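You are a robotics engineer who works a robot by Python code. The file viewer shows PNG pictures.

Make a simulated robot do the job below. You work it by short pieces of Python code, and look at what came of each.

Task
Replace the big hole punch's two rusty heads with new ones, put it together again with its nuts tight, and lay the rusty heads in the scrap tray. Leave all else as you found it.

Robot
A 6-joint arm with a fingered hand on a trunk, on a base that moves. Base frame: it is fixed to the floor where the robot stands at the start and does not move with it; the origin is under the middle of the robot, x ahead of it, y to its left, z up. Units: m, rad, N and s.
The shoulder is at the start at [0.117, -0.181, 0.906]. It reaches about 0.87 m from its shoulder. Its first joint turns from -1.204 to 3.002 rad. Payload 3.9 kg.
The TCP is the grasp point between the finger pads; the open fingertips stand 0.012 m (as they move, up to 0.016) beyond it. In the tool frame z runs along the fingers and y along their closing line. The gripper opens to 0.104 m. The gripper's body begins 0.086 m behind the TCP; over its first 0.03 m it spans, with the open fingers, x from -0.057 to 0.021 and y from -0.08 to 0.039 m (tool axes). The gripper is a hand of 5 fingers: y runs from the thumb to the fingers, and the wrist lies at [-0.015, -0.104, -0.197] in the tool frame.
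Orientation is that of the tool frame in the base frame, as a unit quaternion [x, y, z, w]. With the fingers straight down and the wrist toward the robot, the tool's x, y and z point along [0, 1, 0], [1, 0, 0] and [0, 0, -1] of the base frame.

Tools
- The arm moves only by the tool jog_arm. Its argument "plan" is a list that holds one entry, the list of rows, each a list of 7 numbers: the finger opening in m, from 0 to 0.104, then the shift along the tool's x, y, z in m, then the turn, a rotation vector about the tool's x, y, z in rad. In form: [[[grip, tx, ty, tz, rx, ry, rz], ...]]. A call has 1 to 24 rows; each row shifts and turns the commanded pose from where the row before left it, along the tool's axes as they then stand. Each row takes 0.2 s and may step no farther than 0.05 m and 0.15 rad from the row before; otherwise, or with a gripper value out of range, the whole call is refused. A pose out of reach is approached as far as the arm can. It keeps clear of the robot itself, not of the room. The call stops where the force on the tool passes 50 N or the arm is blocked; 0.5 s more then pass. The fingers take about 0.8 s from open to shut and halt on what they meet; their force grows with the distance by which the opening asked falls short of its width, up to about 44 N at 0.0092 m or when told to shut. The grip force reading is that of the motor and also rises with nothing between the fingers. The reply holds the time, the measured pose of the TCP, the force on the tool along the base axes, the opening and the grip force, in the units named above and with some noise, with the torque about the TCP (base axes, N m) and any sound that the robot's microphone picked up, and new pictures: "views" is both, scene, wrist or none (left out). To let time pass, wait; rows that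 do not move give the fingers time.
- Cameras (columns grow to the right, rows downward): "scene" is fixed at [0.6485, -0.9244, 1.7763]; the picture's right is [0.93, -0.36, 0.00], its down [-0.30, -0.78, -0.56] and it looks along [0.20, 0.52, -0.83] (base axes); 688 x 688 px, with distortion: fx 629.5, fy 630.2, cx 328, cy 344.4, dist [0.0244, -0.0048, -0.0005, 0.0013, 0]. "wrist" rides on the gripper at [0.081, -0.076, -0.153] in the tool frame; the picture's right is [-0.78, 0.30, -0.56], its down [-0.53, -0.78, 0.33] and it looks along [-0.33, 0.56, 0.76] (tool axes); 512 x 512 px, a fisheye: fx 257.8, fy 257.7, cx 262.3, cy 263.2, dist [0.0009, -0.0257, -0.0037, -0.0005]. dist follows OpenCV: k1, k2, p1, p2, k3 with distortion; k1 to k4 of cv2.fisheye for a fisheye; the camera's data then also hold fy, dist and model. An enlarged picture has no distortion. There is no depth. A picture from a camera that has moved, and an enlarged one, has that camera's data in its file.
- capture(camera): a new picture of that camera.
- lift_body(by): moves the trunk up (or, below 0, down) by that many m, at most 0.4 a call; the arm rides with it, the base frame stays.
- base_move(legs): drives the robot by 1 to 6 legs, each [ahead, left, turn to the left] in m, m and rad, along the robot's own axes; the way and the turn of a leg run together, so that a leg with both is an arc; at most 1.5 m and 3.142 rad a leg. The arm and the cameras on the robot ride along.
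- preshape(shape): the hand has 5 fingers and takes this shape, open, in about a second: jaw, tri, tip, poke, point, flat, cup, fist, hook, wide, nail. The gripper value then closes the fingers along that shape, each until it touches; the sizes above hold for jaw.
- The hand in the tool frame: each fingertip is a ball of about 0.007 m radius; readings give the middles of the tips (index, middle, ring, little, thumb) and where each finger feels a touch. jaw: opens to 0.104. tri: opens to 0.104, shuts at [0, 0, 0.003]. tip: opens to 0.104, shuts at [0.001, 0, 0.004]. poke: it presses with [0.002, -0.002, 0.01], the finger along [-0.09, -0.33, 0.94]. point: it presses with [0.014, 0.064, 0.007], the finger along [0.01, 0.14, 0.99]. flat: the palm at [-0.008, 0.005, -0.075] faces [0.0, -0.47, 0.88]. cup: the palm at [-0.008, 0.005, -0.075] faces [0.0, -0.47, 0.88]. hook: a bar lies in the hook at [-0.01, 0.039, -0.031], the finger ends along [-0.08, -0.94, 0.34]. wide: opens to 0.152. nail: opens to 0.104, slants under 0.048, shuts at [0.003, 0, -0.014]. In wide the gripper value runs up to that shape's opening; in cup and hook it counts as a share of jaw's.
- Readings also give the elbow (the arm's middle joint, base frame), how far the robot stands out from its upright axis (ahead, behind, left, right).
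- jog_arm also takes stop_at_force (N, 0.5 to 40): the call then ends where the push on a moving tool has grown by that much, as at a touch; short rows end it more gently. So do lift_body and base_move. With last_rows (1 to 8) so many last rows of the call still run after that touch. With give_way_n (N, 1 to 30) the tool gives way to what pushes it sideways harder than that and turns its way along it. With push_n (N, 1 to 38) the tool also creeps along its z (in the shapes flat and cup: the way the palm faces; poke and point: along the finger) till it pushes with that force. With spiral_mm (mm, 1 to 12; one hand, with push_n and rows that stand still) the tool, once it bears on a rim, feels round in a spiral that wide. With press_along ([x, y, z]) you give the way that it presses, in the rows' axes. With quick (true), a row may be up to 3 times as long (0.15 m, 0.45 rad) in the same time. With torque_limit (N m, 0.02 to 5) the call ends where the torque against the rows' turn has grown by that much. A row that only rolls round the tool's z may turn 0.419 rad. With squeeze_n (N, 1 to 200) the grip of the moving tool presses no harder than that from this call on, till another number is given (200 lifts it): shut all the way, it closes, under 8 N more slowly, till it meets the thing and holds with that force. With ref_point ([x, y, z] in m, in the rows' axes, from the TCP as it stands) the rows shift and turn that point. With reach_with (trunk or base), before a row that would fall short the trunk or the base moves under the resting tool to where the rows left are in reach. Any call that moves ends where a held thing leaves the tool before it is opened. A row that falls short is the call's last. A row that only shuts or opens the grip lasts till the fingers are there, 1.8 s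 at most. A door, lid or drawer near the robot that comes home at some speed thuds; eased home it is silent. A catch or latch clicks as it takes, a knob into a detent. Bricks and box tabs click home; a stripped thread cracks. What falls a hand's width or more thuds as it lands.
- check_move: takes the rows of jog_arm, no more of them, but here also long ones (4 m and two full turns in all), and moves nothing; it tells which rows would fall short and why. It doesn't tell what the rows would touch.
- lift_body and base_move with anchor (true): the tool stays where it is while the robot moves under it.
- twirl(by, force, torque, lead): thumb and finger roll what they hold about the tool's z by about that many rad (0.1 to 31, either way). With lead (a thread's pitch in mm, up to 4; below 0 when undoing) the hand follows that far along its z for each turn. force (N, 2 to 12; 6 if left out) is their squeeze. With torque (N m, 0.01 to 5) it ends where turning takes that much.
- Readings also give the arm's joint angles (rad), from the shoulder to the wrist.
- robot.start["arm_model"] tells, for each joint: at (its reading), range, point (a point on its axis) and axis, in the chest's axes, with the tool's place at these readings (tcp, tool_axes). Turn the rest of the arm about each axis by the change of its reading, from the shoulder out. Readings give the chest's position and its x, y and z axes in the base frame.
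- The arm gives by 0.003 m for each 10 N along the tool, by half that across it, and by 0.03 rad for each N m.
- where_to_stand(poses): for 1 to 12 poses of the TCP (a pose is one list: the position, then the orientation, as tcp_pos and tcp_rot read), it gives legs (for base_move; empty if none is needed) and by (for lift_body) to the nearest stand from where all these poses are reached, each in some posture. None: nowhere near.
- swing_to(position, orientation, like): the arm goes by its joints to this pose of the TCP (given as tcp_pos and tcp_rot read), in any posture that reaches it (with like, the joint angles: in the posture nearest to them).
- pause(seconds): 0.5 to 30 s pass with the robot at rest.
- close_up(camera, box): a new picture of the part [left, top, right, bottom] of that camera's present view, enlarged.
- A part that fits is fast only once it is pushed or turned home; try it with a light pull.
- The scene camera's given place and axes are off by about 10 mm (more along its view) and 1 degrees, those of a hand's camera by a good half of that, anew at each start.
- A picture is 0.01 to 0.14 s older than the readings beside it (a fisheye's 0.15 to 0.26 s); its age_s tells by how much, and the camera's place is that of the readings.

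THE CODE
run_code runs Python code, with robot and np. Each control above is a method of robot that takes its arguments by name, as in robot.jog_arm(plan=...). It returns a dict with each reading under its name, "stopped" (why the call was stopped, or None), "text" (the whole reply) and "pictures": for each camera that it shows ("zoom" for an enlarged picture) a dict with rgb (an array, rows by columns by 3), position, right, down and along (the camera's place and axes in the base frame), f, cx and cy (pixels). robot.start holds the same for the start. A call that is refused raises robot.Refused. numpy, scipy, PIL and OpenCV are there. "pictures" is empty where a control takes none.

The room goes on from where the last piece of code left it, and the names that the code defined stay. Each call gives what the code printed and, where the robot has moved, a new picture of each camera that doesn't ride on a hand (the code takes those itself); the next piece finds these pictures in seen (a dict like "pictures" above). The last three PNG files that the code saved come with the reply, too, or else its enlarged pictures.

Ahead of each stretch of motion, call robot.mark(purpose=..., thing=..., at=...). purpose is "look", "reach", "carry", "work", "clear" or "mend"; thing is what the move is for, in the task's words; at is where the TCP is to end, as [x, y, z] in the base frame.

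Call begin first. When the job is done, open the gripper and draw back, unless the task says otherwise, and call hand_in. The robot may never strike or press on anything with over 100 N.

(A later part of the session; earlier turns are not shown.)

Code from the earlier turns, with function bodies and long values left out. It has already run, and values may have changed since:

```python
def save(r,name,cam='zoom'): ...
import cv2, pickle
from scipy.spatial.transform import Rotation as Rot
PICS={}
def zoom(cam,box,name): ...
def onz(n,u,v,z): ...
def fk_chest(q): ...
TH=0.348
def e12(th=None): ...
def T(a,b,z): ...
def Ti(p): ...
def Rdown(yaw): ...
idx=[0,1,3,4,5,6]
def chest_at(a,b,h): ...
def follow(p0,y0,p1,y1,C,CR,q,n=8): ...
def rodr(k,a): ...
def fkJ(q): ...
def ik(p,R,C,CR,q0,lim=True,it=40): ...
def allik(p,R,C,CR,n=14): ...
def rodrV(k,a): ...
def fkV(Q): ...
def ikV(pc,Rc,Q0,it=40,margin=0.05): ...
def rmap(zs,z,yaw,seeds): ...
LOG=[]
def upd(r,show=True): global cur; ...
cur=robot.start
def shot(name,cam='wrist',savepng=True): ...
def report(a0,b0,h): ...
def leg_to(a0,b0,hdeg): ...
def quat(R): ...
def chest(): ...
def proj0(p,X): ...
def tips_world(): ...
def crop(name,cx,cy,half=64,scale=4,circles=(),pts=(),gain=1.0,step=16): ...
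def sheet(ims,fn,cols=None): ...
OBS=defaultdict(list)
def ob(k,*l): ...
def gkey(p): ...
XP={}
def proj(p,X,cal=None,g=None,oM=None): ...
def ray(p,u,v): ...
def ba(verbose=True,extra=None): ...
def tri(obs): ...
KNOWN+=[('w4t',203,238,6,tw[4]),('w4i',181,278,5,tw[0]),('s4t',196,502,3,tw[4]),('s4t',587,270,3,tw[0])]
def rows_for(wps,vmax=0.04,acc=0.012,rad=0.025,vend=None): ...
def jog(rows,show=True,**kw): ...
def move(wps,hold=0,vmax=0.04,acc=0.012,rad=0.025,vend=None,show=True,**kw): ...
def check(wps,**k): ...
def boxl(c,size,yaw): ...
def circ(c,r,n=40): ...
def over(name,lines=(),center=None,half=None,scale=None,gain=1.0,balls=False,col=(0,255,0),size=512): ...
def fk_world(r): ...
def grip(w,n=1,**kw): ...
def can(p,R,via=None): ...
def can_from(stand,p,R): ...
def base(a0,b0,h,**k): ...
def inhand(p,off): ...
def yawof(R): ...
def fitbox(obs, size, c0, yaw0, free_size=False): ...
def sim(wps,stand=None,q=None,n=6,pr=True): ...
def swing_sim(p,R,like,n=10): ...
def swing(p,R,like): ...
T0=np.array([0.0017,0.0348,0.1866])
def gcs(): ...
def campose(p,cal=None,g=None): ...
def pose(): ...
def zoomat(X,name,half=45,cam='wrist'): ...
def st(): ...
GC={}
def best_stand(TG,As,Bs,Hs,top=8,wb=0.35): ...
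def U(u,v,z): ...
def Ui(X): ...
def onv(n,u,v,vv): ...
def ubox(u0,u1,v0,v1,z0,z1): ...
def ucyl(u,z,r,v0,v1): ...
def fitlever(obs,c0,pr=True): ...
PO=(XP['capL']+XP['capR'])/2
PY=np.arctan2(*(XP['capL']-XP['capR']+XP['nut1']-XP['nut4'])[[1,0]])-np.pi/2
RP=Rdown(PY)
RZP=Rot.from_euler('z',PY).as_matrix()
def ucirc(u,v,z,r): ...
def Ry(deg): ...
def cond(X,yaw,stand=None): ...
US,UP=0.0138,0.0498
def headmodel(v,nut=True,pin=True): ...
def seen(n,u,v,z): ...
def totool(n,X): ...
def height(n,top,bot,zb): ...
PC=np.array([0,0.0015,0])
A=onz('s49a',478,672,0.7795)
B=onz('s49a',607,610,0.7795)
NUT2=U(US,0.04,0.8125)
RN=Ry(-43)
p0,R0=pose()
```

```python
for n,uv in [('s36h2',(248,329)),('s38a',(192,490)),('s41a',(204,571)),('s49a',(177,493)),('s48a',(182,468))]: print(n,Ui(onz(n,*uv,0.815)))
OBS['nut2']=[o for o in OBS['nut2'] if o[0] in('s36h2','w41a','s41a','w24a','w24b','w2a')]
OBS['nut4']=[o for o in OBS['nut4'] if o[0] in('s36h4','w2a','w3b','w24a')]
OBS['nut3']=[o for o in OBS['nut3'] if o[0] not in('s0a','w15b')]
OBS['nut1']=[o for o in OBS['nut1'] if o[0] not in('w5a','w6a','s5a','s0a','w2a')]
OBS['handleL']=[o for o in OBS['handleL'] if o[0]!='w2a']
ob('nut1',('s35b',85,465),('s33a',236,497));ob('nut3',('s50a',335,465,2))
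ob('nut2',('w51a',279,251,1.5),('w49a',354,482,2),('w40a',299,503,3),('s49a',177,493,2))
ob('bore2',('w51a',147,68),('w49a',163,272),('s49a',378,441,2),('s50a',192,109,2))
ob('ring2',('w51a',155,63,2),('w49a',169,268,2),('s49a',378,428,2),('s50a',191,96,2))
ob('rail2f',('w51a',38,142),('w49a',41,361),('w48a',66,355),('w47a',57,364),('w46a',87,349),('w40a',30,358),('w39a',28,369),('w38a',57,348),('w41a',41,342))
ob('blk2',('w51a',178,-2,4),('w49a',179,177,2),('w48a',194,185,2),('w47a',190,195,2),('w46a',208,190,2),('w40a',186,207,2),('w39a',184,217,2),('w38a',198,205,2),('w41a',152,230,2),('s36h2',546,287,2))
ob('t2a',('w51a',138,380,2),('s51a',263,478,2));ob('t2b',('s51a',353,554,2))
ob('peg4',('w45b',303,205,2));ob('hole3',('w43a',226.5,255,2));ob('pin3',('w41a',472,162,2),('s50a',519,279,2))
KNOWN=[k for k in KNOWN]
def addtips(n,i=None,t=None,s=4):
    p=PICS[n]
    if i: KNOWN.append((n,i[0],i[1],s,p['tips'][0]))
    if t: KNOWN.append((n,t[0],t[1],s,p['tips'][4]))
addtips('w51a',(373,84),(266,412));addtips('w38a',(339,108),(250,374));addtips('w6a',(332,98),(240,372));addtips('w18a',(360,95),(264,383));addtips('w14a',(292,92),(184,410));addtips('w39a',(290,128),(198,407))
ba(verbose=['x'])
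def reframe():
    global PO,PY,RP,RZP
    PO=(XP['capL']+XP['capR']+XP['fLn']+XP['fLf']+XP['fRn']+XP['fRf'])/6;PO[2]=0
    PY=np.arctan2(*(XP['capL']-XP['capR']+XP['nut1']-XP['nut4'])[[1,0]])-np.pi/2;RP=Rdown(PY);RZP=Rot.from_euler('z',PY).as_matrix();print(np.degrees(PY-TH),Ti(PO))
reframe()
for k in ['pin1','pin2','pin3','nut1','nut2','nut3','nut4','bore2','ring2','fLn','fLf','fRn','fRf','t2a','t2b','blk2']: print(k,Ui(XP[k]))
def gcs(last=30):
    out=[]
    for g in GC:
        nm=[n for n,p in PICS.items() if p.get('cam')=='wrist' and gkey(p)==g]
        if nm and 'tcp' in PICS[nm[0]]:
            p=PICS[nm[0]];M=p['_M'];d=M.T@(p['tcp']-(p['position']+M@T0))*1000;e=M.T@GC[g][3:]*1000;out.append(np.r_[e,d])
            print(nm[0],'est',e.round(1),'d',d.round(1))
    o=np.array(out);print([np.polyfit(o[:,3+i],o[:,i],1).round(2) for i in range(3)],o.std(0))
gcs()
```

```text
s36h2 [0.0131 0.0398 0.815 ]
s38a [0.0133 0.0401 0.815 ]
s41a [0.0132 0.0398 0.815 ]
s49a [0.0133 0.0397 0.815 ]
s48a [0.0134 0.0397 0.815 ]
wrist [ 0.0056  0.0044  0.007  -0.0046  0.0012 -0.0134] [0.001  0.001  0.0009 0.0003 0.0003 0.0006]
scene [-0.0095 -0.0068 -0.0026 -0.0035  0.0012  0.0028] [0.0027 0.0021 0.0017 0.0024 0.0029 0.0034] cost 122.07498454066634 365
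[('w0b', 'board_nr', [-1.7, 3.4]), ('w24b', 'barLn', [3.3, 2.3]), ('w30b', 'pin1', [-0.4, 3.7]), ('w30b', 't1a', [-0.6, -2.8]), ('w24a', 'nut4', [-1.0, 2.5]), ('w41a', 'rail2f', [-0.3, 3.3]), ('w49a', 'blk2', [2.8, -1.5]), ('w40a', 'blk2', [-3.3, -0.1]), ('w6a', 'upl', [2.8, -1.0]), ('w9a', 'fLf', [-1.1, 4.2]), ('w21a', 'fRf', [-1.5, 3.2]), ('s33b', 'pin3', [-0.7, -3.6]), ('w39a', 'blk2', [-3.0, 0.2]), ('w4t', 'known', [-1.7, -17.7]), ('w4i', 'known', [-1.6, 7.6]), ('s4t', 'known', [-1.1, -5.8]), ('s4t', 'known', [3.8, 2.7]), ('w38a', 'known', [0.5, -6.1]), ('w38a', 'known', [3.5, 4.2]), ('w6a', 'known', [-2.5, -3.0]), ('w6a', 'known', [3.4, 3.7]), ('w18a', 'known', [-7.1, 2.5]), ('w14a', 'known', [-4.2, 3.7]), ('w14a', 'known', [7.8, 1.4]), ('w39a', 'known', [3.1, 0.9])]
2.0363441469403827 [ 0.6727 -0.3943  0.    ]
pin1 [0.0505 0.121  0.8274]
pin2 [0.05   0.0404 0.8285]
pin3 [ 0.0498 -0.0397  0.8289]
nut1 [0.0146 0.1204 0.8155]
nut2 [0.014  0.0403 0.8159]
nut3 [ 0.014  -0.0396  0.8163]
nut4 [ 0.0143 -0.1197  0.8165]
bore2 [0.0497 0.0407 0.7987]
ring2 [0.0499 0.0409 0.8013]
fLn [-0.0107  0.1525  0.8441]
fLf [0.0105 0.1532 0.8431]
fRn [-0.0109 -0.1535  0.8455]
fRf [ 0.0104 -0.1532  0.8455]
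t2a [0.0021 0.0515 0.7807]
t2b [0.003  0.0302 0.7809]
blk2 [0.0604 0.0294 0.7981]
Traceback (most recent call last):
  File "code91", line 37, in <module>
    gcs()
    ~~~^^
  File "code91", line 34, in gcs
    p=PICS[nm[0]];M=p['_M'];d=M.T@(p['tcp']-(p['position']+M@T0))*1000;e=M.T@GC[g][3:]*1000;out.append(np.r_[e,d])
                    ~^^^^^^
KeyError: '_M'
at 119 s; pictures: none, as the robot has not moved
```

```python
def gcs():
    out=[]
    for g in GC:
        nm=[n for n,p in PICS.items() if p.get('cam')=='wrist' and gkey(p)==g and 'tcp' in p]
        if nm:
            p=PICS[nm[0]];campose(p);M=p['_M'];d=M.T@(p['tcp']-(p['position']+M@T0))*1000;e=M.T@GC[g][3:]*1000;out.append(np.r_[e,d])
            print(nm[0],'est',e.round(1),'d',d.round(1),'yaw',round(np.degrees(yawof(p['R'])-TH)) if 'R' in p else '')
    o=np.array(out);print([np.polyfit(o[:,3+i],o[:,i],1).round(2) for i in range(3)],o.std(0),o.mean(0))
gcs()
US,UP=0.014,0.050
def headmodel(v,nut=True,pin=True):
    v=v+0.0003
    L=ucirc(UP,v,0.8014,0.0104)+ucirc(UP,v,0.8014,0.008)+ubox(0.0024,0.027,v-0.011,v+0.011,0.774,0.781)+ubox(0.027,0.0604,v-0.011,v+0.011,0.774,0.7983)
    if nut: L+=ucirc(US,v,0.8158,0.013)+ucirc(US,v,0.8158,0.004)
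    if pin: L+=ucirc(UP,v,0.8285,0.0075)
    return L
sheet([over('w51a',headmodel(0.04,pin=False),balls=True,scale=1,gain=1.3),over('s51a',headmodel(0.04,pin=False),balls=True,half=256,scale=1)],'a.png',2)
```

```text
w1 est [ 0.5 -0.2  0.1] d [-0.  -0.6 -0. ] yaw 
w0 est [-0.4 -0.3 -0.4] d [-1.8 -1.5  0.6] yaw 
w11a est [ 0.  0. -0.] d [1.4 0.9 1. ] yaw 1
w14a est [-0. -0.  0.] d [0.2 0.4 0. ] yaw 1
w2 est [ 0.2 -0.2 -0.1] d [ 0.3 -0.4 -0.7] yaw 
w4 est [-0.3  0.4 -0.1] d [-0.8  0.5  1.2] yaw 
w3 est [-0.1  1.2  0.2] d [-0.8  0.5  1.2] yaw 
w7a est [ 1.1 -0.5 -0.1] d [-0.4 -0.1 -0.3] yaw 2
w9a est [-0.5  0.6 -0.4] d [-0.4  0.7  0.2] yaw 2
w6a est [-0.2 -0.6  0.3] d [ 1.1  0.4 -0.3] yaw 2
w5a est [ 0.2 -0.3  0.3] d [ 1.   0.3 -0.3] yaw 2
w16a est [ 0.1 -0.3 -0. ] d [ 1.4 -0.6  0.3] yaw -6
w15a est [-0.3  0.3  0. ] d [ 1.6  0.1 -1.1] yaw 2
w18a est [ 0.2  0.4 -0.1] d [-1.5 -0.6 -1. ] yaw 2
w21a est [-0.8  0.6 -0.3] d [ 1.4  0.1 -1.9] yaw 2
w32b est [-0.2 -0.5 -0.2] d [-1.6  0.4  0.8] yaw 2
w31a est [-0.4 -0.1 -0.3] d [ 0.6 -1.2 -0.5] yaw 2
w27a est [0.9 1.  0.6] d [ 1.5  0.1 -1.8] yaw 2
w24a est [-0.8 -0.3  0. ] d [ 0.1  1.5 -1.9] yaw 2
w29a est [ 0.4 -1.1  0.4] d [-1.7  1.7  0.5] yaw 2
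w30a est [ 0.1  0.6 -0. ] d [0.9 0.6 1.4] yaw 2
w42a est [ 0.2  0.2 -0. ] d [-0.5  0.4 -1.3] yaw 80
w41a est [-0.4  0.9 -0.3] d [ 0.7 -1.8  1. ] yaw -43
w45a est [-0.4  0.1 -0.2] d [-0.6  1.7 -1.4] yaw 80
w43a est [-0.2 -0.3  0. ] d [-1.7  1.8 -0.5] yaw 80
w51a est [-1.1 -0.6  0. ] d [ 0.6  0.1 -1.7] yaw -43
w38a est [-0.2 -0.2  0.1] d [ 0.1 -0.4  0.2] yaw -43
w40a est [-0.3 -0.3  0.2] d [-0.1 -0.9  0.4] yaw -43
w39a est [-0.1 -1.   0.4] d [-0.  -1.   0.4] yaw -43
w49a est [ 2.9 -0.7 -0.5] d [-0.5 -2.1  0.4] yaw -53
w47a est [ 1.2 -0.6  0.4] d [-0.9 -0.6 -1.4] yaw -53
w48a est [-0.9  0.1 -0.3] d [ 0.7 -0.4 -1.9] yaw -53
w46a est [ 0.6  0.8 -0.2] d [-0.6 -1.8  1.2] yaw -53
[array([-0.12,  0.03]), array([-0.02, -0.03]), array([-0.03, -0.02])] [0.733  0.5581 0.2578 0.9909 0.9944 1.0171] [ 0.0356 -0.0303 -0.0165 -0.0075 -0.0521 -0.2139]
at 119 s; pictures: a.png
```

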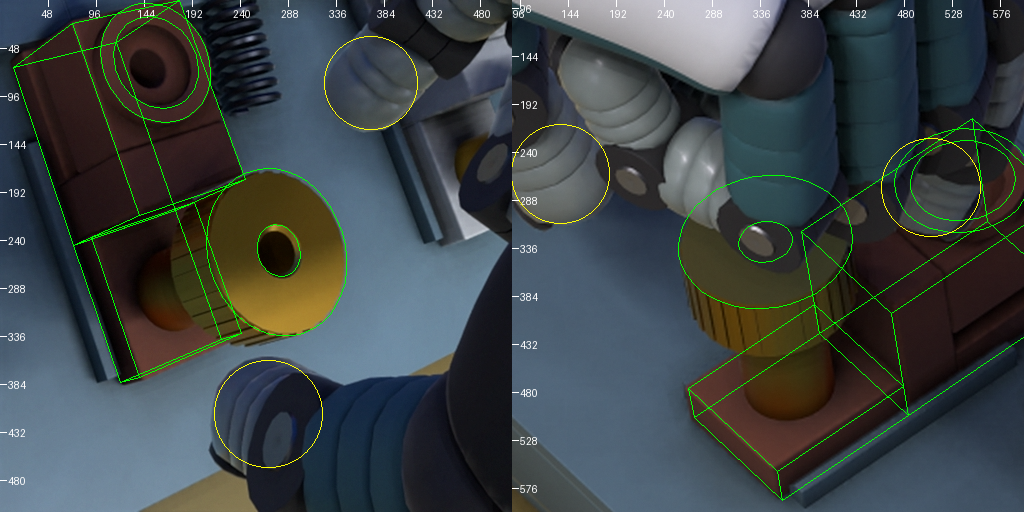

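```python
def gof(n): return GC.get(gkey(PICS[n]),np.zeros(6))[3:]
def totool(n,X): p=PICS[n];return p['R'].T@(X-p['P']-gof(n))
def toolray(n,u,v,zt):
    p=PICS[n];o,d=ray(n,u,v);o=p['R'].T@(o-p['P']-gof(n));d=p['R'].T@d;return o+d*(zt-o[2])/d[2]
print([toolray(n,*uv,-0.0016) for n,uv in [('w40a',(277,241)),('w41a',(353,211)),('w43a',(373,199)),('w44a',(283,227))]])
PC=np.array([0.0,0.0008,0])
NUT2=U(US,0.0403,0.8132)
r=move([(NUT2-RN@PC-gof('w51a'),RN,0.040)],vmax=0.008,acc=0.006,vend=0.003,hold=1);st()
p=zoomat(NUT2,'w52a',45)
over('w52a',headmodel(0.04,pin=False),balls=True,scale=1,gain=1.3).save('a.png')
```

```text
[array([-0.001 ,  0.0013, -0.0016]), array([-0.001 ,  0.0017, -0.0016]), array([-0.0008,  0.0014, -0.0016]), array([-0.001 ,  0.0017, -0.0016])]
t 120.5 stopped None | tcp [ 0.7651 -0.0983  0.8132] tab [ 0.6857 -0.3533  0.8132] yaw -42.8 z [ 0.001 -0.002 -1.   ] | F [-0.6, 0.6, -0.8] T [-0.02, 0.0, 0.04] | grip 0.0383 0.1 | q [-0.145, 0.691, 0.0, 1.433, 0.12, -0.935, 1.091]
   > joints allow a turn about the tool's z of: [1.745, -1.745]
pose [ 0.6853 -0.3529  0.8132] yaw -42.80 z [-0.0012  0.0008 -1.    ] d [ 0.6 -1.1  0.9] tips [[0.0001, 0.0276, 0.0037], [-0.0001, -0.0276, 0.0032]]
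at 121 s; pictures: scene, w52a.png, a.png
```

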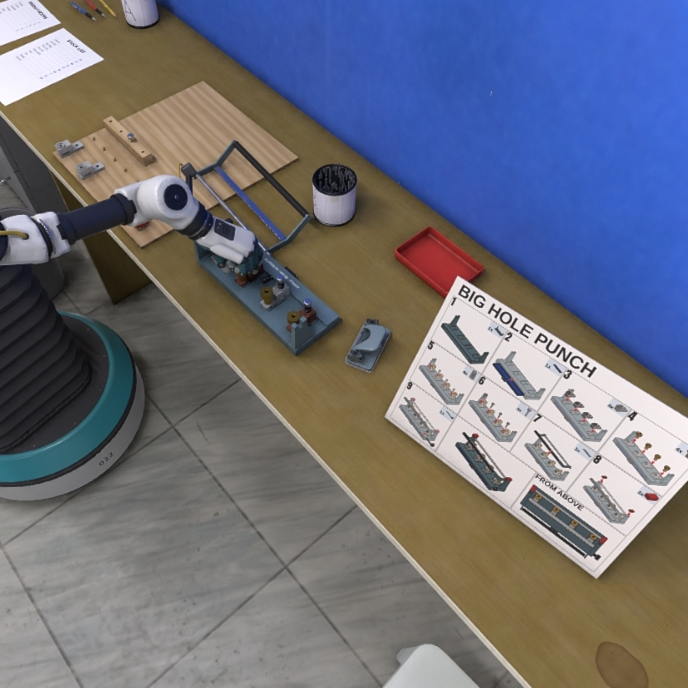

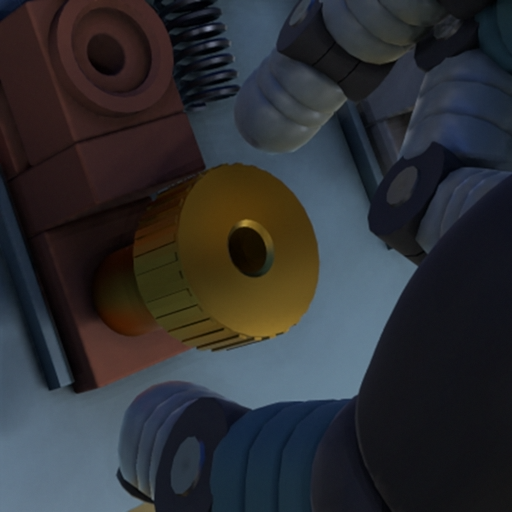

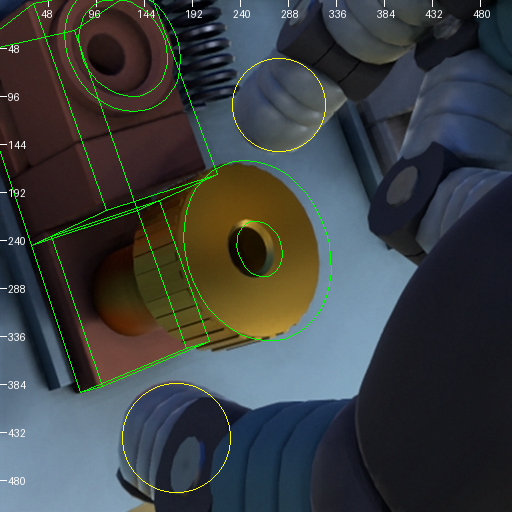

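```python
t=toolray('w52a',251,248,-0.0026);print(t)
d=(t-PC)*[0.85,0.85,0]
r=jog([[0.032,float(d[0]),float(d[1]),0,0,0,0]]);st()
robot.mark(purpose='work',thing="the first rusty head's nut",at=[float(x) for x in NUT2+[0,0,0.01]])
p=zoomat(NUT2,'w53a',45)
r=upd(robot.twirl(by=-3.14,force=8,lead=-1.0));st()
p=zoomat(NUT2,'w54a',45);p=zoomat(NUT2+[0,0,-0.01],'s54a',26,'scene')
```

```text
[ 0.0008 -0.0002 -0.0026]
t 121.2 stopped None | tcp [ 0.765  -0.0979  0.8127] tab [ 0.6858 -0.3529  0.8127] yaw -42.8 z [ 0.001 -0.002 -1.   ] | F [0.7, 0.7, 0.1] T [0.0, 0.0, 0.02] | grip 0.0334 0.0 | q [-0.145, 0.688, 0.0, 1.431, 0.119, -0.935, 1.091]
   > joints allow a turn about the tool's z of: [1.745, -1.745]
pose [ 0.6856 -0.3529  0.8127] yaw -42.76 z [ 0.0014  0.0001 -1.    ] d [-0.1 -0.5  0.1] tips [[-0.0001, 0.0217, 0.0032], [-0.0005, -0.0212, 0.0022]]
t 142.1 stopped None | tcp [ 0.7677 -0.0997  0.8153] tab [ 0.6877 -0.3555  0.8153] yaw 16.9 z [ 0.005  0.002 -1.   ] | F [-0.8, -0.4, 0.3] T [0.02, -0.02, -0.01] | grip 0.0269 0.0 | q [-0.14, 0.941, 0.0, 1.3, 1.321, -0.679, -0.546]
   > mean force: [0.03, -0.01, -0.27]
   > fingers rolled: -3.142
   > strokes: 2
pose [ 0.6881 -0.3554  0.815 ] yaw 16.88 z [ 0.0045  0.0002 -1.    ] d [ 0.2  0.7 -1.2] tips [[-0.0005, 0.0208, 0.0041], [-0.0002, -0.0222, 0.0028]]
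at 142 s; pictures: scene, w53a.png, w54a.png, s54a.png
```

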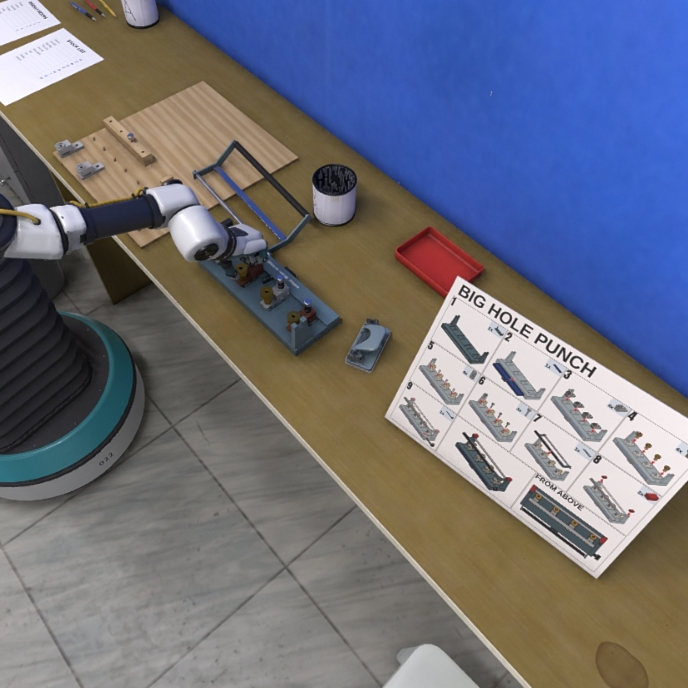

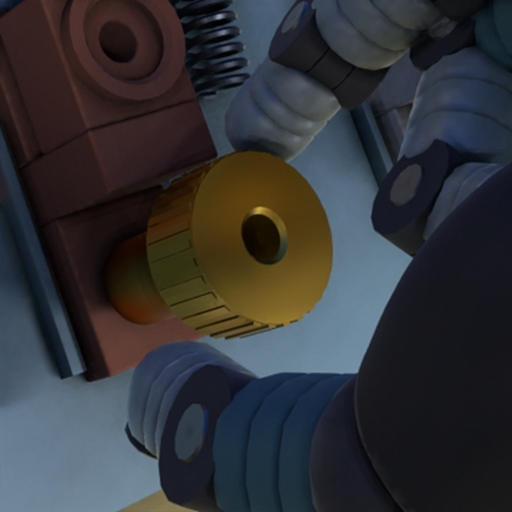

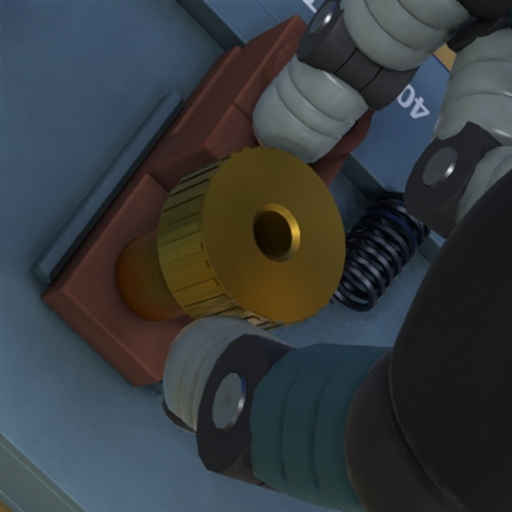

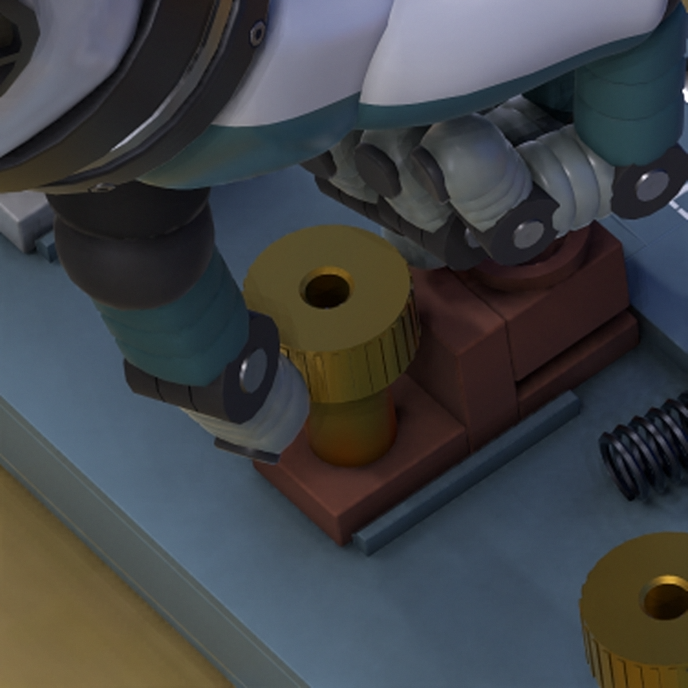

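```python
def same_box(ref,name):
    # re-take a scene zoom with the same box as ref
    p=PICS[ref];s=p['f']/629.5;l=328-(p['cx']+0.5)/s+0.5;t=344.4-(p['cy']+0.5)/s+0.5;return l,t,688/s
def nutz(n,u,v,vv=0.0403):
    o,d=ray(n,u,v);B=U(US,vv,0);A=np.c_[d,[0,0,-1.]];s=np.linalg.lstsq(A,B-o,rcond=None)[0];P=o+d*s[0];return P[2].round(5),np.linalg.norm((P-B)[:2]).round(4)
print('before',nutz('s49a',177,493),nutz('s36h2',248,329),'after',nutz('s54a',326,288))
def warp(src,dst):
    a,b=PICS[src],PICS[dst];s=b['f']/a['f'];M=np.array([[s,0,b['cx']-s*a['cx']],[0,s,b['cy']-s*a['cy']]])
    return cv2.warpAffine(a['rgb'],M,b['rgb'].shape[1::-1],flags=cv2.INTER_CUBIC)
PICS['tmp']=dict(PICS['s54a'],rgb=warp('s36h2','s54a'))
sheet([crop('tmp',340,350,130,3,gain=1.4),crop('s54a',340,350,130,3,gain=1.4)],'a.png')
```

```text
before (np.float64(0.8159), np.float64(0.0002)) (np.float64(0.81589), np.float64(0.0001)) after (np.float64(0.81626), np.float64(0.0002))
at 142 s; pictures: a.png
```

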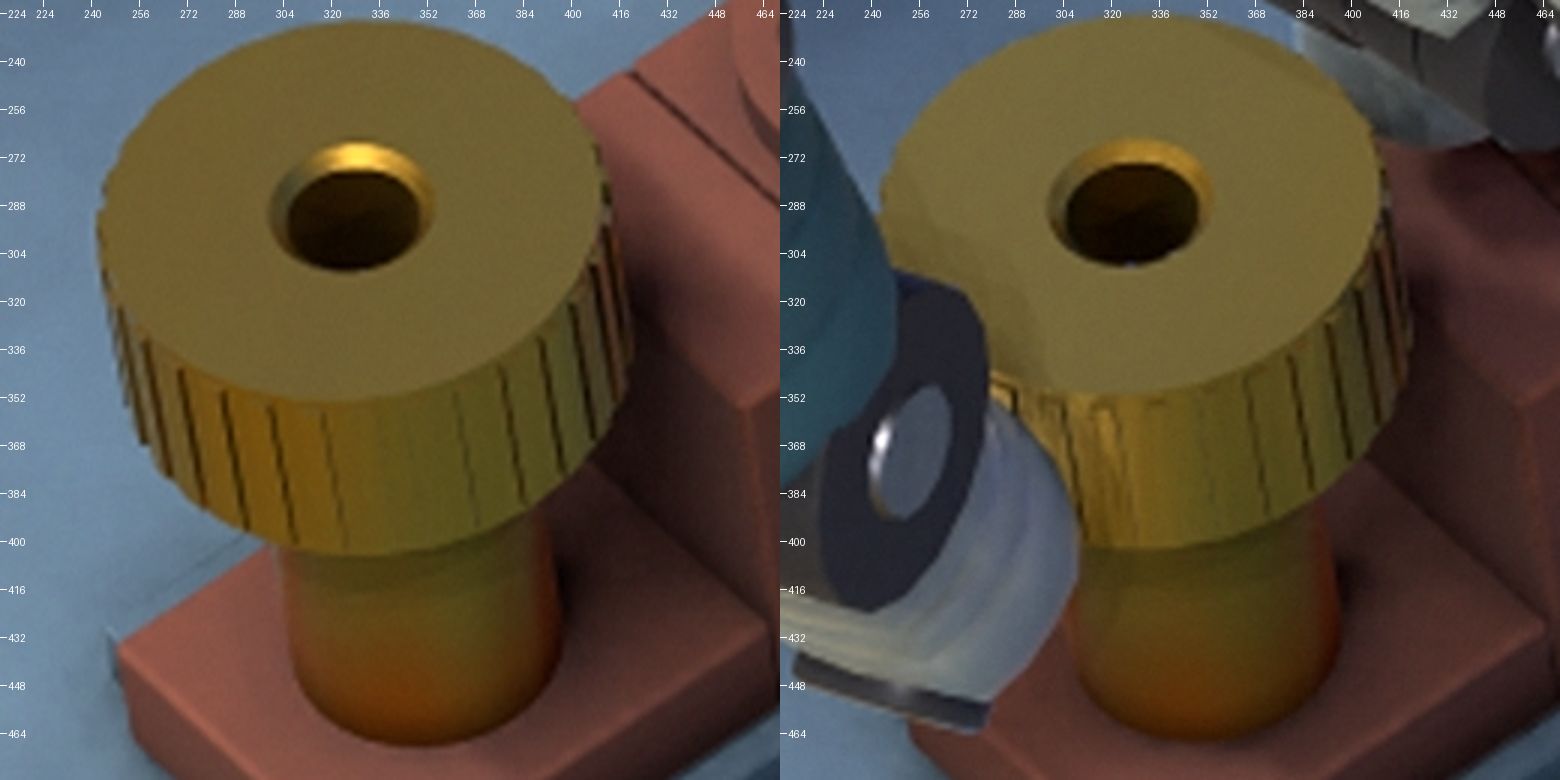

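```python
for n,uv in [('w53a',(265,236)),('w54a',(276,232))]:
    p=PICS[n];print(toolray(n,*uv,p['P'][2]-0.8162),Ui(p['P']),Ui(onz(n,*uv,0.8162)))
print(LOG[-1]['text'])
sheet([over('w54a',headmodel(0.04,pin=False),balls=True,scale=1,gain=1.3),over('s54a',headmodel(0.04,pin=False),balls=True,half=256,scale=1)],'a.png',2)
```

```text
[-0.0006  0.0013 -0.0035] [0.0143 0.041  0.8127] [0.0148 0.0396 0.8162]
[ 0.0012 -0.0011 -0.0012] [0.0167 0.0384 0.815 ] [0.0153 0.0393 0.8162]
clock: 142.1
tcp_pos: [0.7677, -0.0997, 0.8153]
tcp_rot: [0.447, 0.894, 0.002, 0.002]
force: [-0.8, -0.4, 0.3]
mean force: [0.03, -0.01, -0.27]
ft_torque: [0.02, -0.02, -0.01]
grip_width: 0.0269
grip_force: 0.0
shape: tip
fingertips: [[-0.0005, 0.0208, 0.0041], [-0.0087, -0.0046, -0.0479], [-0.024, -0.0068, -0.0567], [-0.0363, -0.0081, -0.0617], [-0.0002, -0.0222, 0.0028]]
joint angles: [-0.14, 0.941, 0.0, 1.3, 1.321, -0.679, -0.546]
elbow: [0.3997, -0.1722, 1.1385]
trunk travel left (down, up): [-0.437, 0.021]
robot x, y, heading: [0.168, 0.213, 0.519]
stands out: [0.413, 0.312, 0.284, 0.645]
chest position: [0.1398, 0.1915, 1.3348]
chest axes: [[0.8667, 0.4989, -0.0015], [-0.4989, 0.8667, 0.0042], [0.0034, -0.0029, 1.0]]
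fingers rolled: -3.142
strokes: 2
at 142 s; pictures: a.png
```

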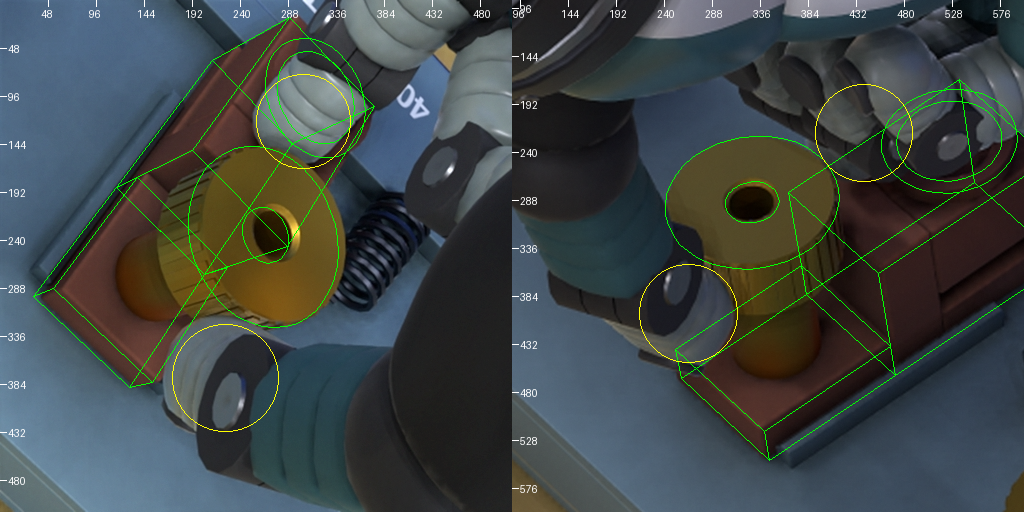

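```python
r=upd(robot.twirl(by=-31,force=6,lead=-1.0));st()
p=zoomat(pose()[0]+[0,0,-0.005],'w55a',45);p=zoomat(NUT2+[0,0,-0.01],'s55a',26,'scene')
```

```text
t 207.1 stopped None | tcp [ 0.7655 -0.0976  0.8162] tab [ 0.6863 -0.3528  0.8162] yaw 32.0 z [ 0.005  0.002 -1.   ] | F [0.3, -0.2, 0.8] T [0.03, 0.0, 0.04] | grip 0.0247 0.0 | q [-0.019, 0.946, 0.0, 1.162, 1.536, -0.873, -0.984]
   > mean force: [-0.16, 0.04, -0.18]
   > fingers rolled: -6.562
   > strokes: 6
pose [ 0.6869 -0.3527  0.8166] yaw 31.85 z [ 0.0047  0.0003 -1.    ] d [-1.3  1.1 -0.1] tips [[-0.0004, 0.0203, 0.0039], [-0.0008, -0.0206, 0.0032]]
at 207 s; pictures: scene, w55a.png, s55a.png
```

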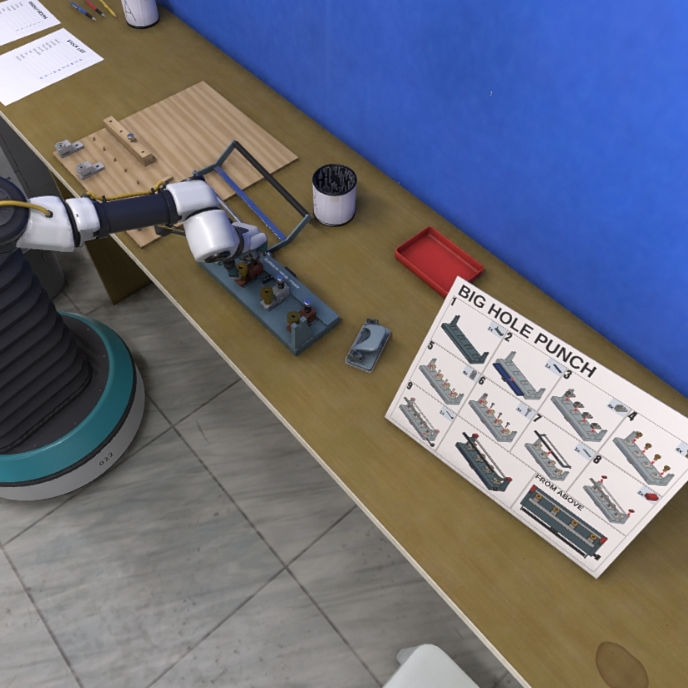

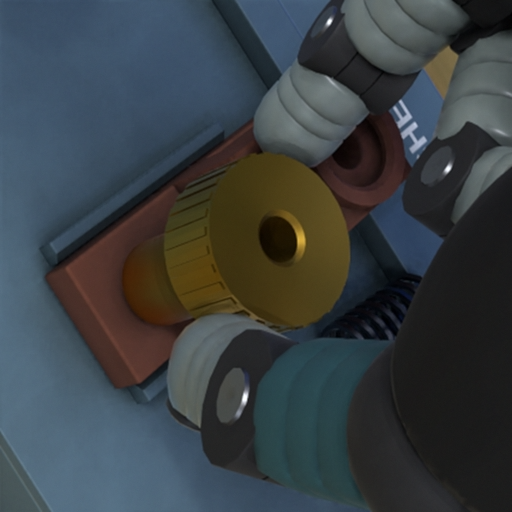

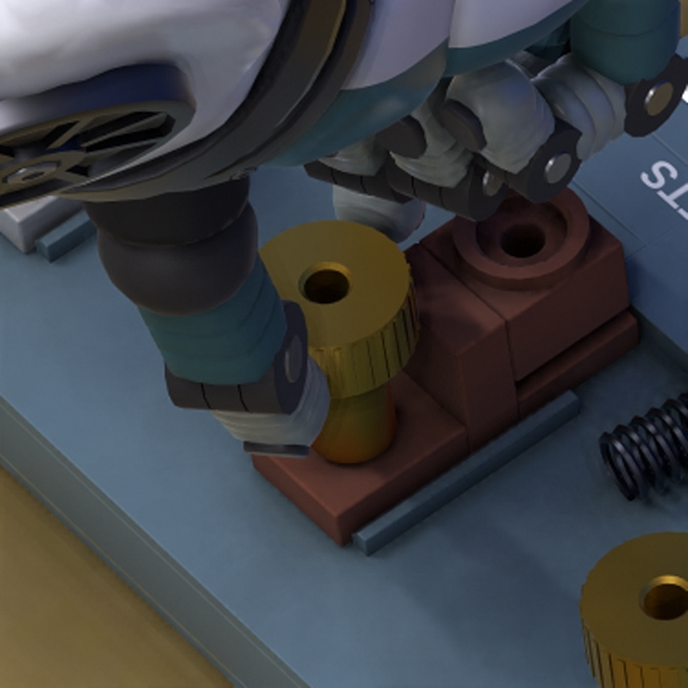

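```python
print(LOG[-1]['text'][-200:],list(LOG[-1].keys()))
print(nutz('s55a',325,284))
X=U(US,0.0403,0.816)
print(' '.join(cond(X,y) for y in range(-150,100,15)))
q=np.array(cur['joint angles']);C,CR=chest();CR=Rot.from_matrix(CR).as_matrix()
for y in list(range(30,-200,-15)):
    q,e=ik(X,Ry(y),C,CR,q);print(y,q[idx].round(2),round(e,4),np.linalg.svd(fkJ(q)[2])[1][-1].round(3))
```

```text
ds out: [0.416, 0.312, 0.284, 0.675]
chest position: [0.14, 0.1915, 1.3348]
chest axes: [[0.8667, 0.4989, -0.0016], [-0.4989, 0.8667, 0.0043], [0.0035, -0.0029, 1.0]]
fingers rolled: -6.562
strokes: 6 ['stopped', 'text', 'clock', 'tcp_pos', 'tcp_rot', 'force', 'mean force', 'ft_torque', 'grip_width', 'grip_force', 'shape', 'fingertips', 'joint angles', 'elbow', 'trunk travel left (down, up)', 'robot x, y, heading', 'stands out', 'chest position', 'chest axes', 'fingers rolled', 'strokes']
(np.float64(0.81719), np.float64(0.0002))
-150:-0.012/0.67 -135:0.035/0.67 -120:0.058/0.63 -105:0.074/0.59 -90:0.085/0.57 -75:0.092/0.58 -60:0.096/0.60 -45:0.089/0.63 -30:0.074/0.68 -15:0.060/0.73 0:0.050/0.80 15:0.048/0.87 30:0.050/0.93 45:0.039/0.97 60:0.003/1.03 75:-0.048/0.95 90:-0.101/0.92
30 [-0.01  0.93  1.14  1.51 -0.87 -0.96] 0.0 0.05
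15 [-0.14  0.93  1.3   1.28 -0.68 -0.49] 0.0 0.048
0 [-0.21  0.88  1.39  0.89 -0.61  0.05] 0.0 0.05
-15 [-0.22  0.82  1.43  0.53 -0.66  0.52] 0.0 0.06
-30 [-0.18  0.75  1.43  0.28 -0.79  0.86] 0.0 0.074
-45 [-0.12  0.68  1.41  0.11 -0.96  1.11] 0.0 0.089
-60 [-0.04  0.61  1.37 -0.01 -1.13  1.31] 0.0 0.096
-75 [ 0.06  0.55  1.29 -0.1  -1.29  1.49] 0.0 0.092
-90 [ 0.17  0.5   1.17 -0.15 -1.42  1.66] 0.0 0.085
-105 [ 0.29  0.47  1.03 -0.17 -1.53  1.84] 0.0 0.074
-120 [ 0.43  0.45  0.84 -0.17 -1.61  2.02] 0.0 0.058
-135 [ 0.6   0.45  0.57 -0.15 -1.62  2.21] 0.0 0.035
-150 [ 0.66  0.45  0.52 -0.05 -1.73  2.37] 0.0197 0.028
-165 [ 0.67  0.47  0.53  0.06 -1.85  2.55] 0.0368 0.026
-180 [ 0.68  0.49  0.53  0.18 -1.94  2.73] 0.0588 0.023
-195 [ 0.69  0.52  0.53  0.31 -2.01  2.91] 0.0782 0.02
at 207 s; pictures: none, as the robot has not moved
```

```python
def recentre(v,ztop,yaw=-43,g=0.036):
    tg=U(US,v,ztop-0.0026)
    return move([(tg,Ry(yaw),g)],vmax=0.04,acc=0.02)
r=recentre(0.0403,0.8172);st()
p=zoomat(pose()[0]+[0,0,-0.005],'w56a',45)
print(toolray('w56a',265,236,p['P'][2]-0.8172))
over('w56a',ucirc(US,0.0403,0.8172,0.013)+ucirc(US,0.0403,0.8172,0.004),balls=True,scale=1,gain=1.3).save('a.png')
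```

```text
t 209.9 stopped None | tcp [ 0.7649 -0.0985  0.816 ] tab [ 0.6855 -0.3534  0.816 ] yaw -42.8 z [ 0.002  0.001 -1.   ] | F [-0.4, -0.1, 0.1] T [0.03, -0.02, 0.01] | grip 0.0336 0.0 | q [-0.152, 0.7, 0.0, 1.443, 0.127, -0.941, 1.098]
   > joints allow a turn about the tool's z of: [1.745, -1.745]
pose [ 0.6845 -0.3537  0.8163] yaw -42.88 z [ 0.0017 -0.0006 -1.    ] d [-1.7 -1.9  0.7] tips [[-0.0005, 0.0256, 0.0038], [-0.0009, -0.0254, 0.0024]]
[ 0.0034 -0.0001 -0.0009]
at 210 s; pictures: scene, w56a.png, a.png
```

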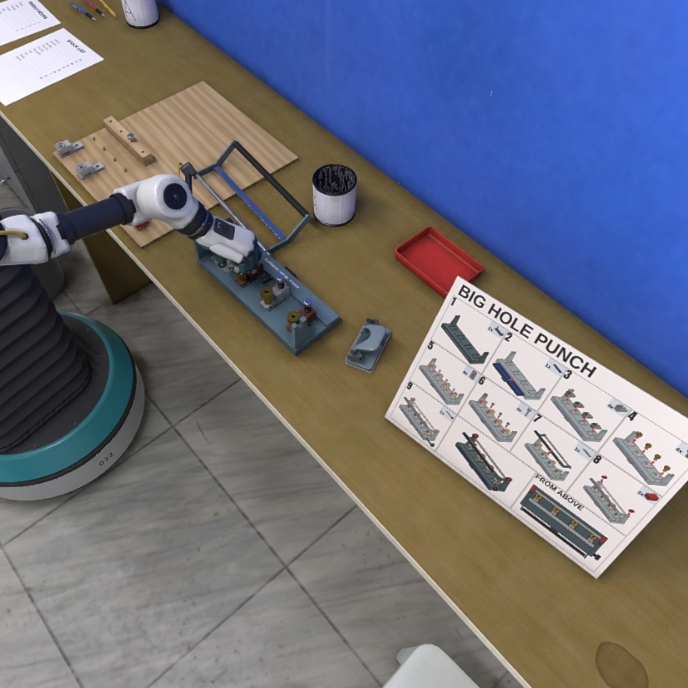

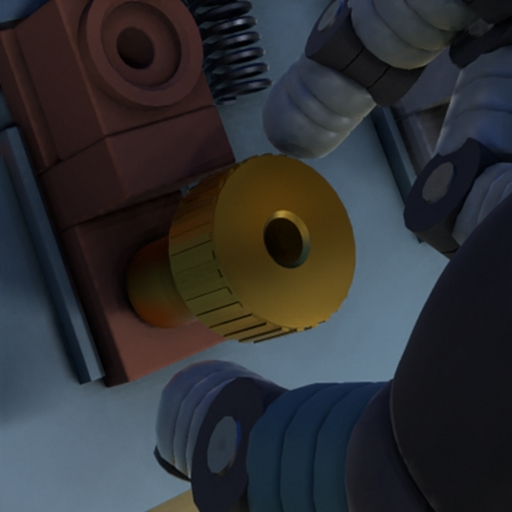

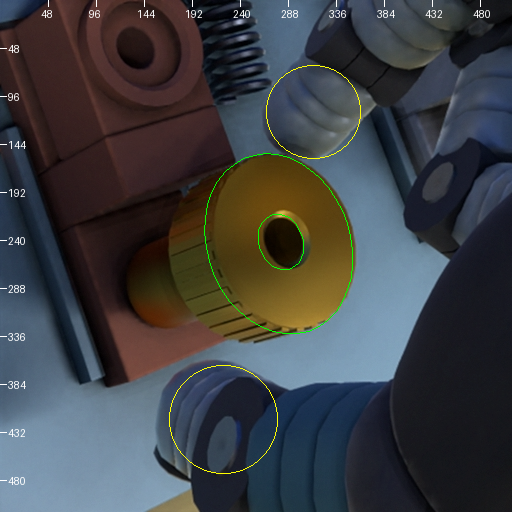

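```python
r=upd(robot.twirl(by=-31,force=6,lead=-1.0));st()
p=zoomat(pose()[0]+[0,0,-0.005],'w57a',45);p=zoomat(NUT2+[0,0,-0.01],'s57a',26,'scene')
```

```text
t 278.2 stopped None | tcp [ 0.7643 -0.099   0.8204] tab [ 0.6847 -0.3537  0.8204] yaw 37.4 z [ 0.015  0.014 -1.   ] | F [-0.5, -0.3, -0.1] T [-0.05, -0.01, 0.0] | grip 0.0282 0.0 | q [0.014, 0.953, 0.0, 1.114, 1.606, -0.941, -1.131]
   > mean force: [-0.02, 0.48, -0.36]
   > fingers rolled: -8.552
   > strokes: 7
pose [ 0.6848 -0.3532  0.8204] yaw 37.37 z [ 0.0197  0.0075 -0.9998] d [ 0.5  1.2 -0.2] tips [[0.0, 0.0212, 0.0039], [0.0, -0.0214, 0.0032]]
at 278 s; pictures: scene, w57a.png, s57a.png
```

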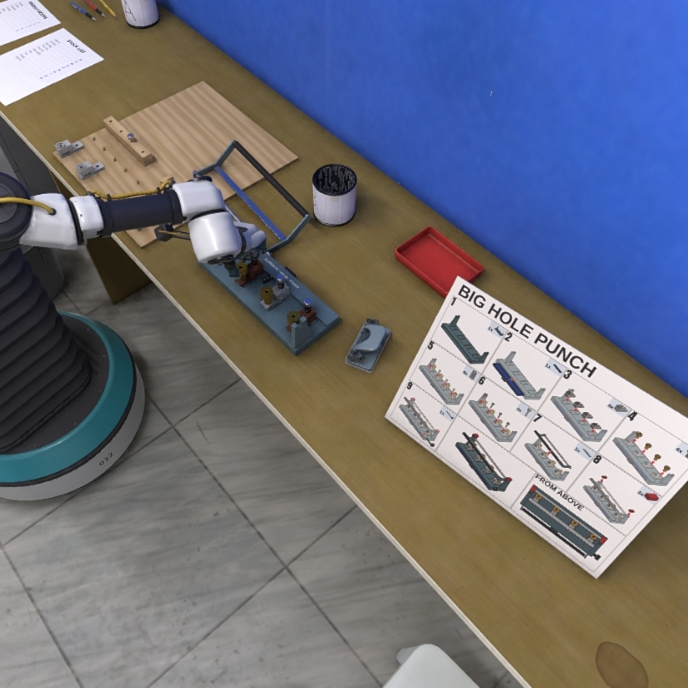

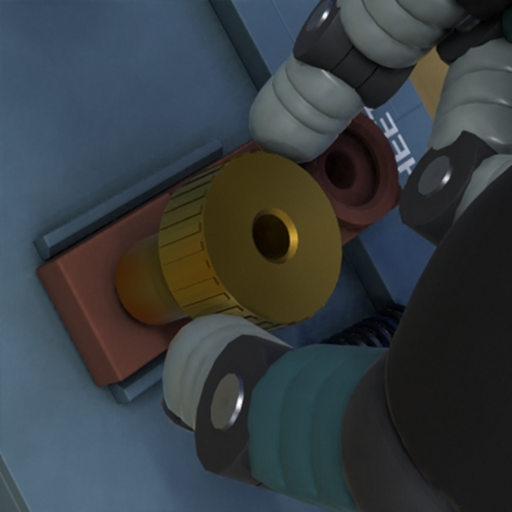

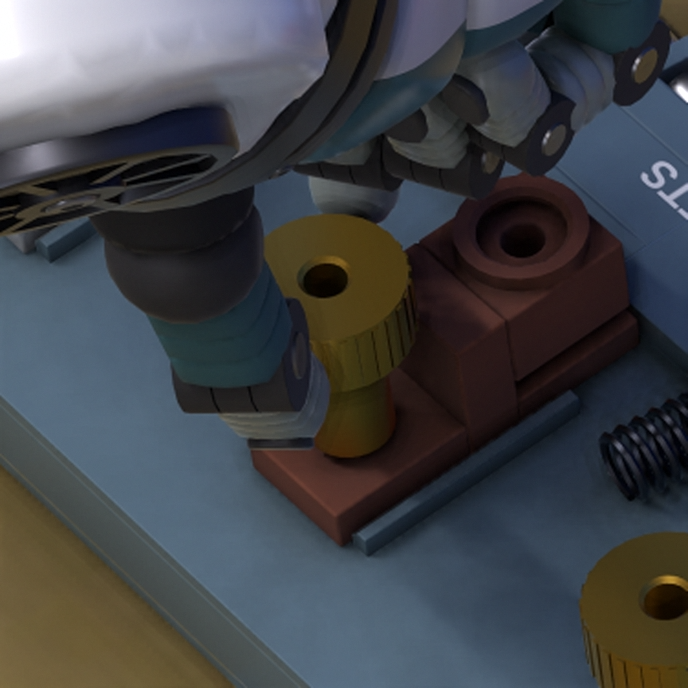

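```python
zt=nutz('s57a',323,277)[0];print(zt)
tg=U(US,0.0403,zt-0.0026)
r=move([(tg,Ry(-40),0.038),(tg,Ry(-115),0.038)],vmax=0.043,acc=0.02,hold=1);st()
p=zoomat(pose()[0]+[0,0,-0.005],'w58a',45);p=zoomat(NUT2+[0,0,-0.01],'s58a',26,'scene')
L=ucirc(US,0.0403,zt,0.013)+ucirc(US,0.0403,zt,0.004)
sheet([over('w58a',L,balls=True,scale=1,gain=1.3),over('s58a',L,balls=True,half=256,scale=1)],'a.png',2)
```

```text
0.81882
t 283.3 stopped None | tcp [ 0.7651 -0.0998  0.8163] tab [ 0.6852 -0.3547  0.8163] yaw -114.8 z [-0.002  0.006 -1.   ] | F [-0.2, 0.0, -0.3] T [0.01, -0.01, 0.01] | grip 0.0385 0.0 | q [0.358, 0.469, 0.0, 0.958, -0.155, -1.609, 1.962]
   > joints allow a turn about the tool's z of: [0.524, -2.967]
pose [ 0.6841 -0.3536  0.8158] yaw -115.01 z [ 0.0018  0.0064 -1.    ] d [-1.7 -3.4 -1.4] tips [[0.0004, 0.026, 0.004], [0.0005, -0.0267, 0.0033]]
at 283 s; pictures: scene, w58a.png, s58a.png, a.png
```

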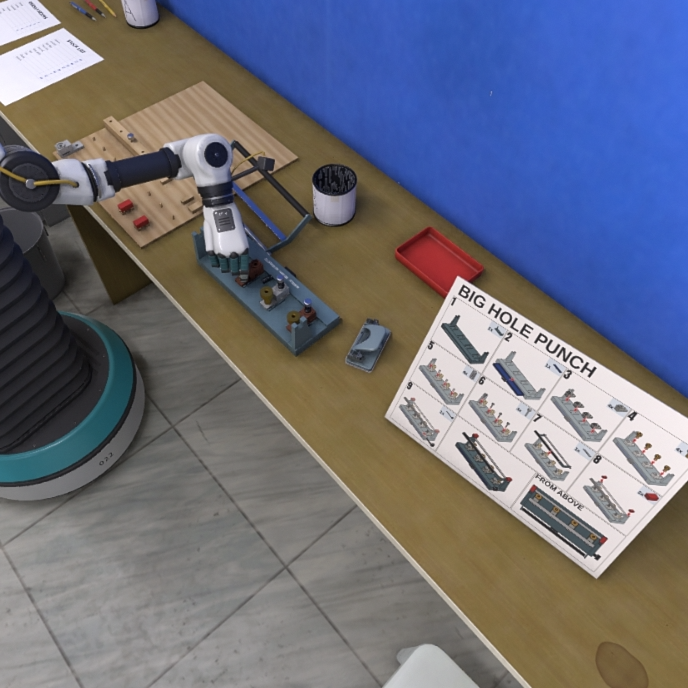

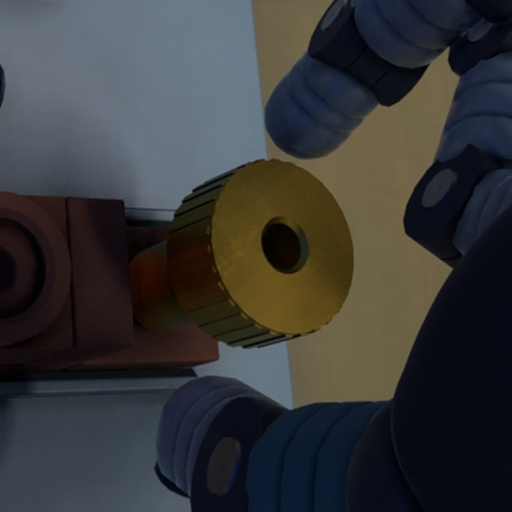

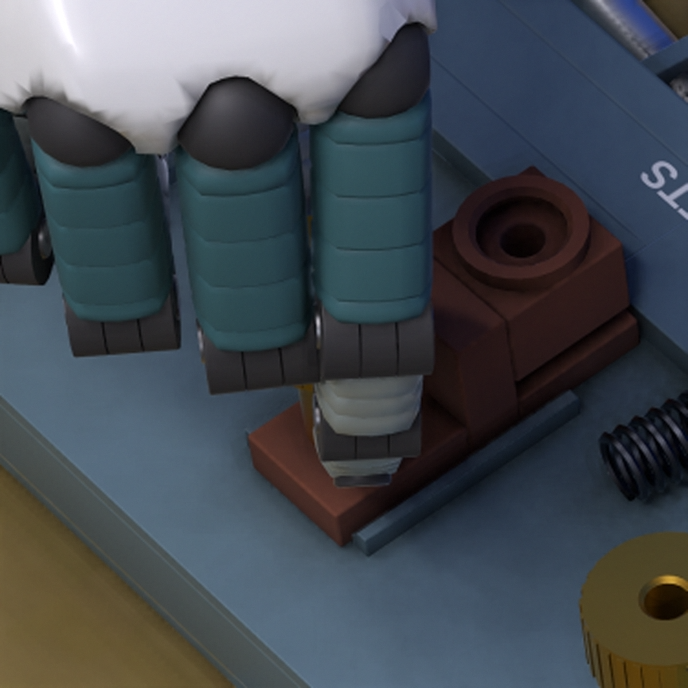

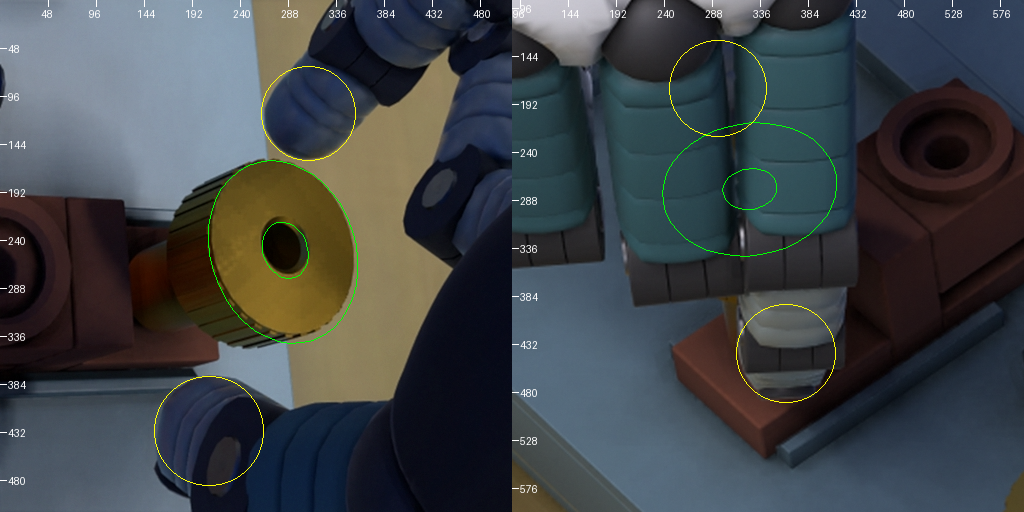

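```python
print(toolray('w58a',284,245,PICS['w58a']['P'][2]-zt))
STROKE=np.radians(140)
def ease(n):
    w=np.minimum(1,np.minimum(np.arange(1,n+1),np.arange(n,0,-1))/2.5);return w/w.sum()
def undo_stroke(ang=STROKE,sq=7,pull=0.0015,show=True):
    rows=[[0.0,0,0,0,0,0,0]]+[[0.0,0,0,0,0,0,float(-ang*w)] for w in ease(13)]
    if pull: rows+=[[0.0,0,0,-pull,0,0,0],[0.0,0,0,0,0,0,0],[0.0,0,0,0,0,0,0],[0.0,0,0,0,0,0,0]]
    return jog(rows,show,squeeze_n=sq)
r=undo_stroke();st()
p=zoomat(pose()[0]+[0,0,-0.005],'w59a',45);p=zoomat(NUT2+[0,0,-0.01],'s59a',26,'scene')
```

```text
[ 0.0014 -0.     -0.003 ]
t 287.7 stopped None | tcp [ 0.7668 -0.0976  0.8181] tab [ 0.6876 -0.3532  0.8181] yaw 25.0 z [ 0.005  0.007 -1.   ] | F [2.6, 1.0, -1.6] T [0.03, 0.0, -0.04] | grip 0.0192 7.3 | q [-0.098, 0.96, 0.0, 1.246, 1.475, -0.763, -0.789]
   > mean force: [2.34, 1.29, -1.94]
   > touch: [[0.0005, 0.0106, 0.0037], -, -, -, [-0.0003, -0.0114, 0.0017]]
   > joints allow a turn about the tool's z of: [2.967, -0.524]
pose [ 0.6875 -0.3534  0.8177] yaw 24.95 z [ 0.0075  0.0035 -1.    ] d [ 0.5 -0.7 -0.8] tips [[0.0004, 0.0161, 0.0042], [0.0, -0.0181, 0.0018]]
at 288 s; pictures: scene, w59a.png, s59a.png
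```

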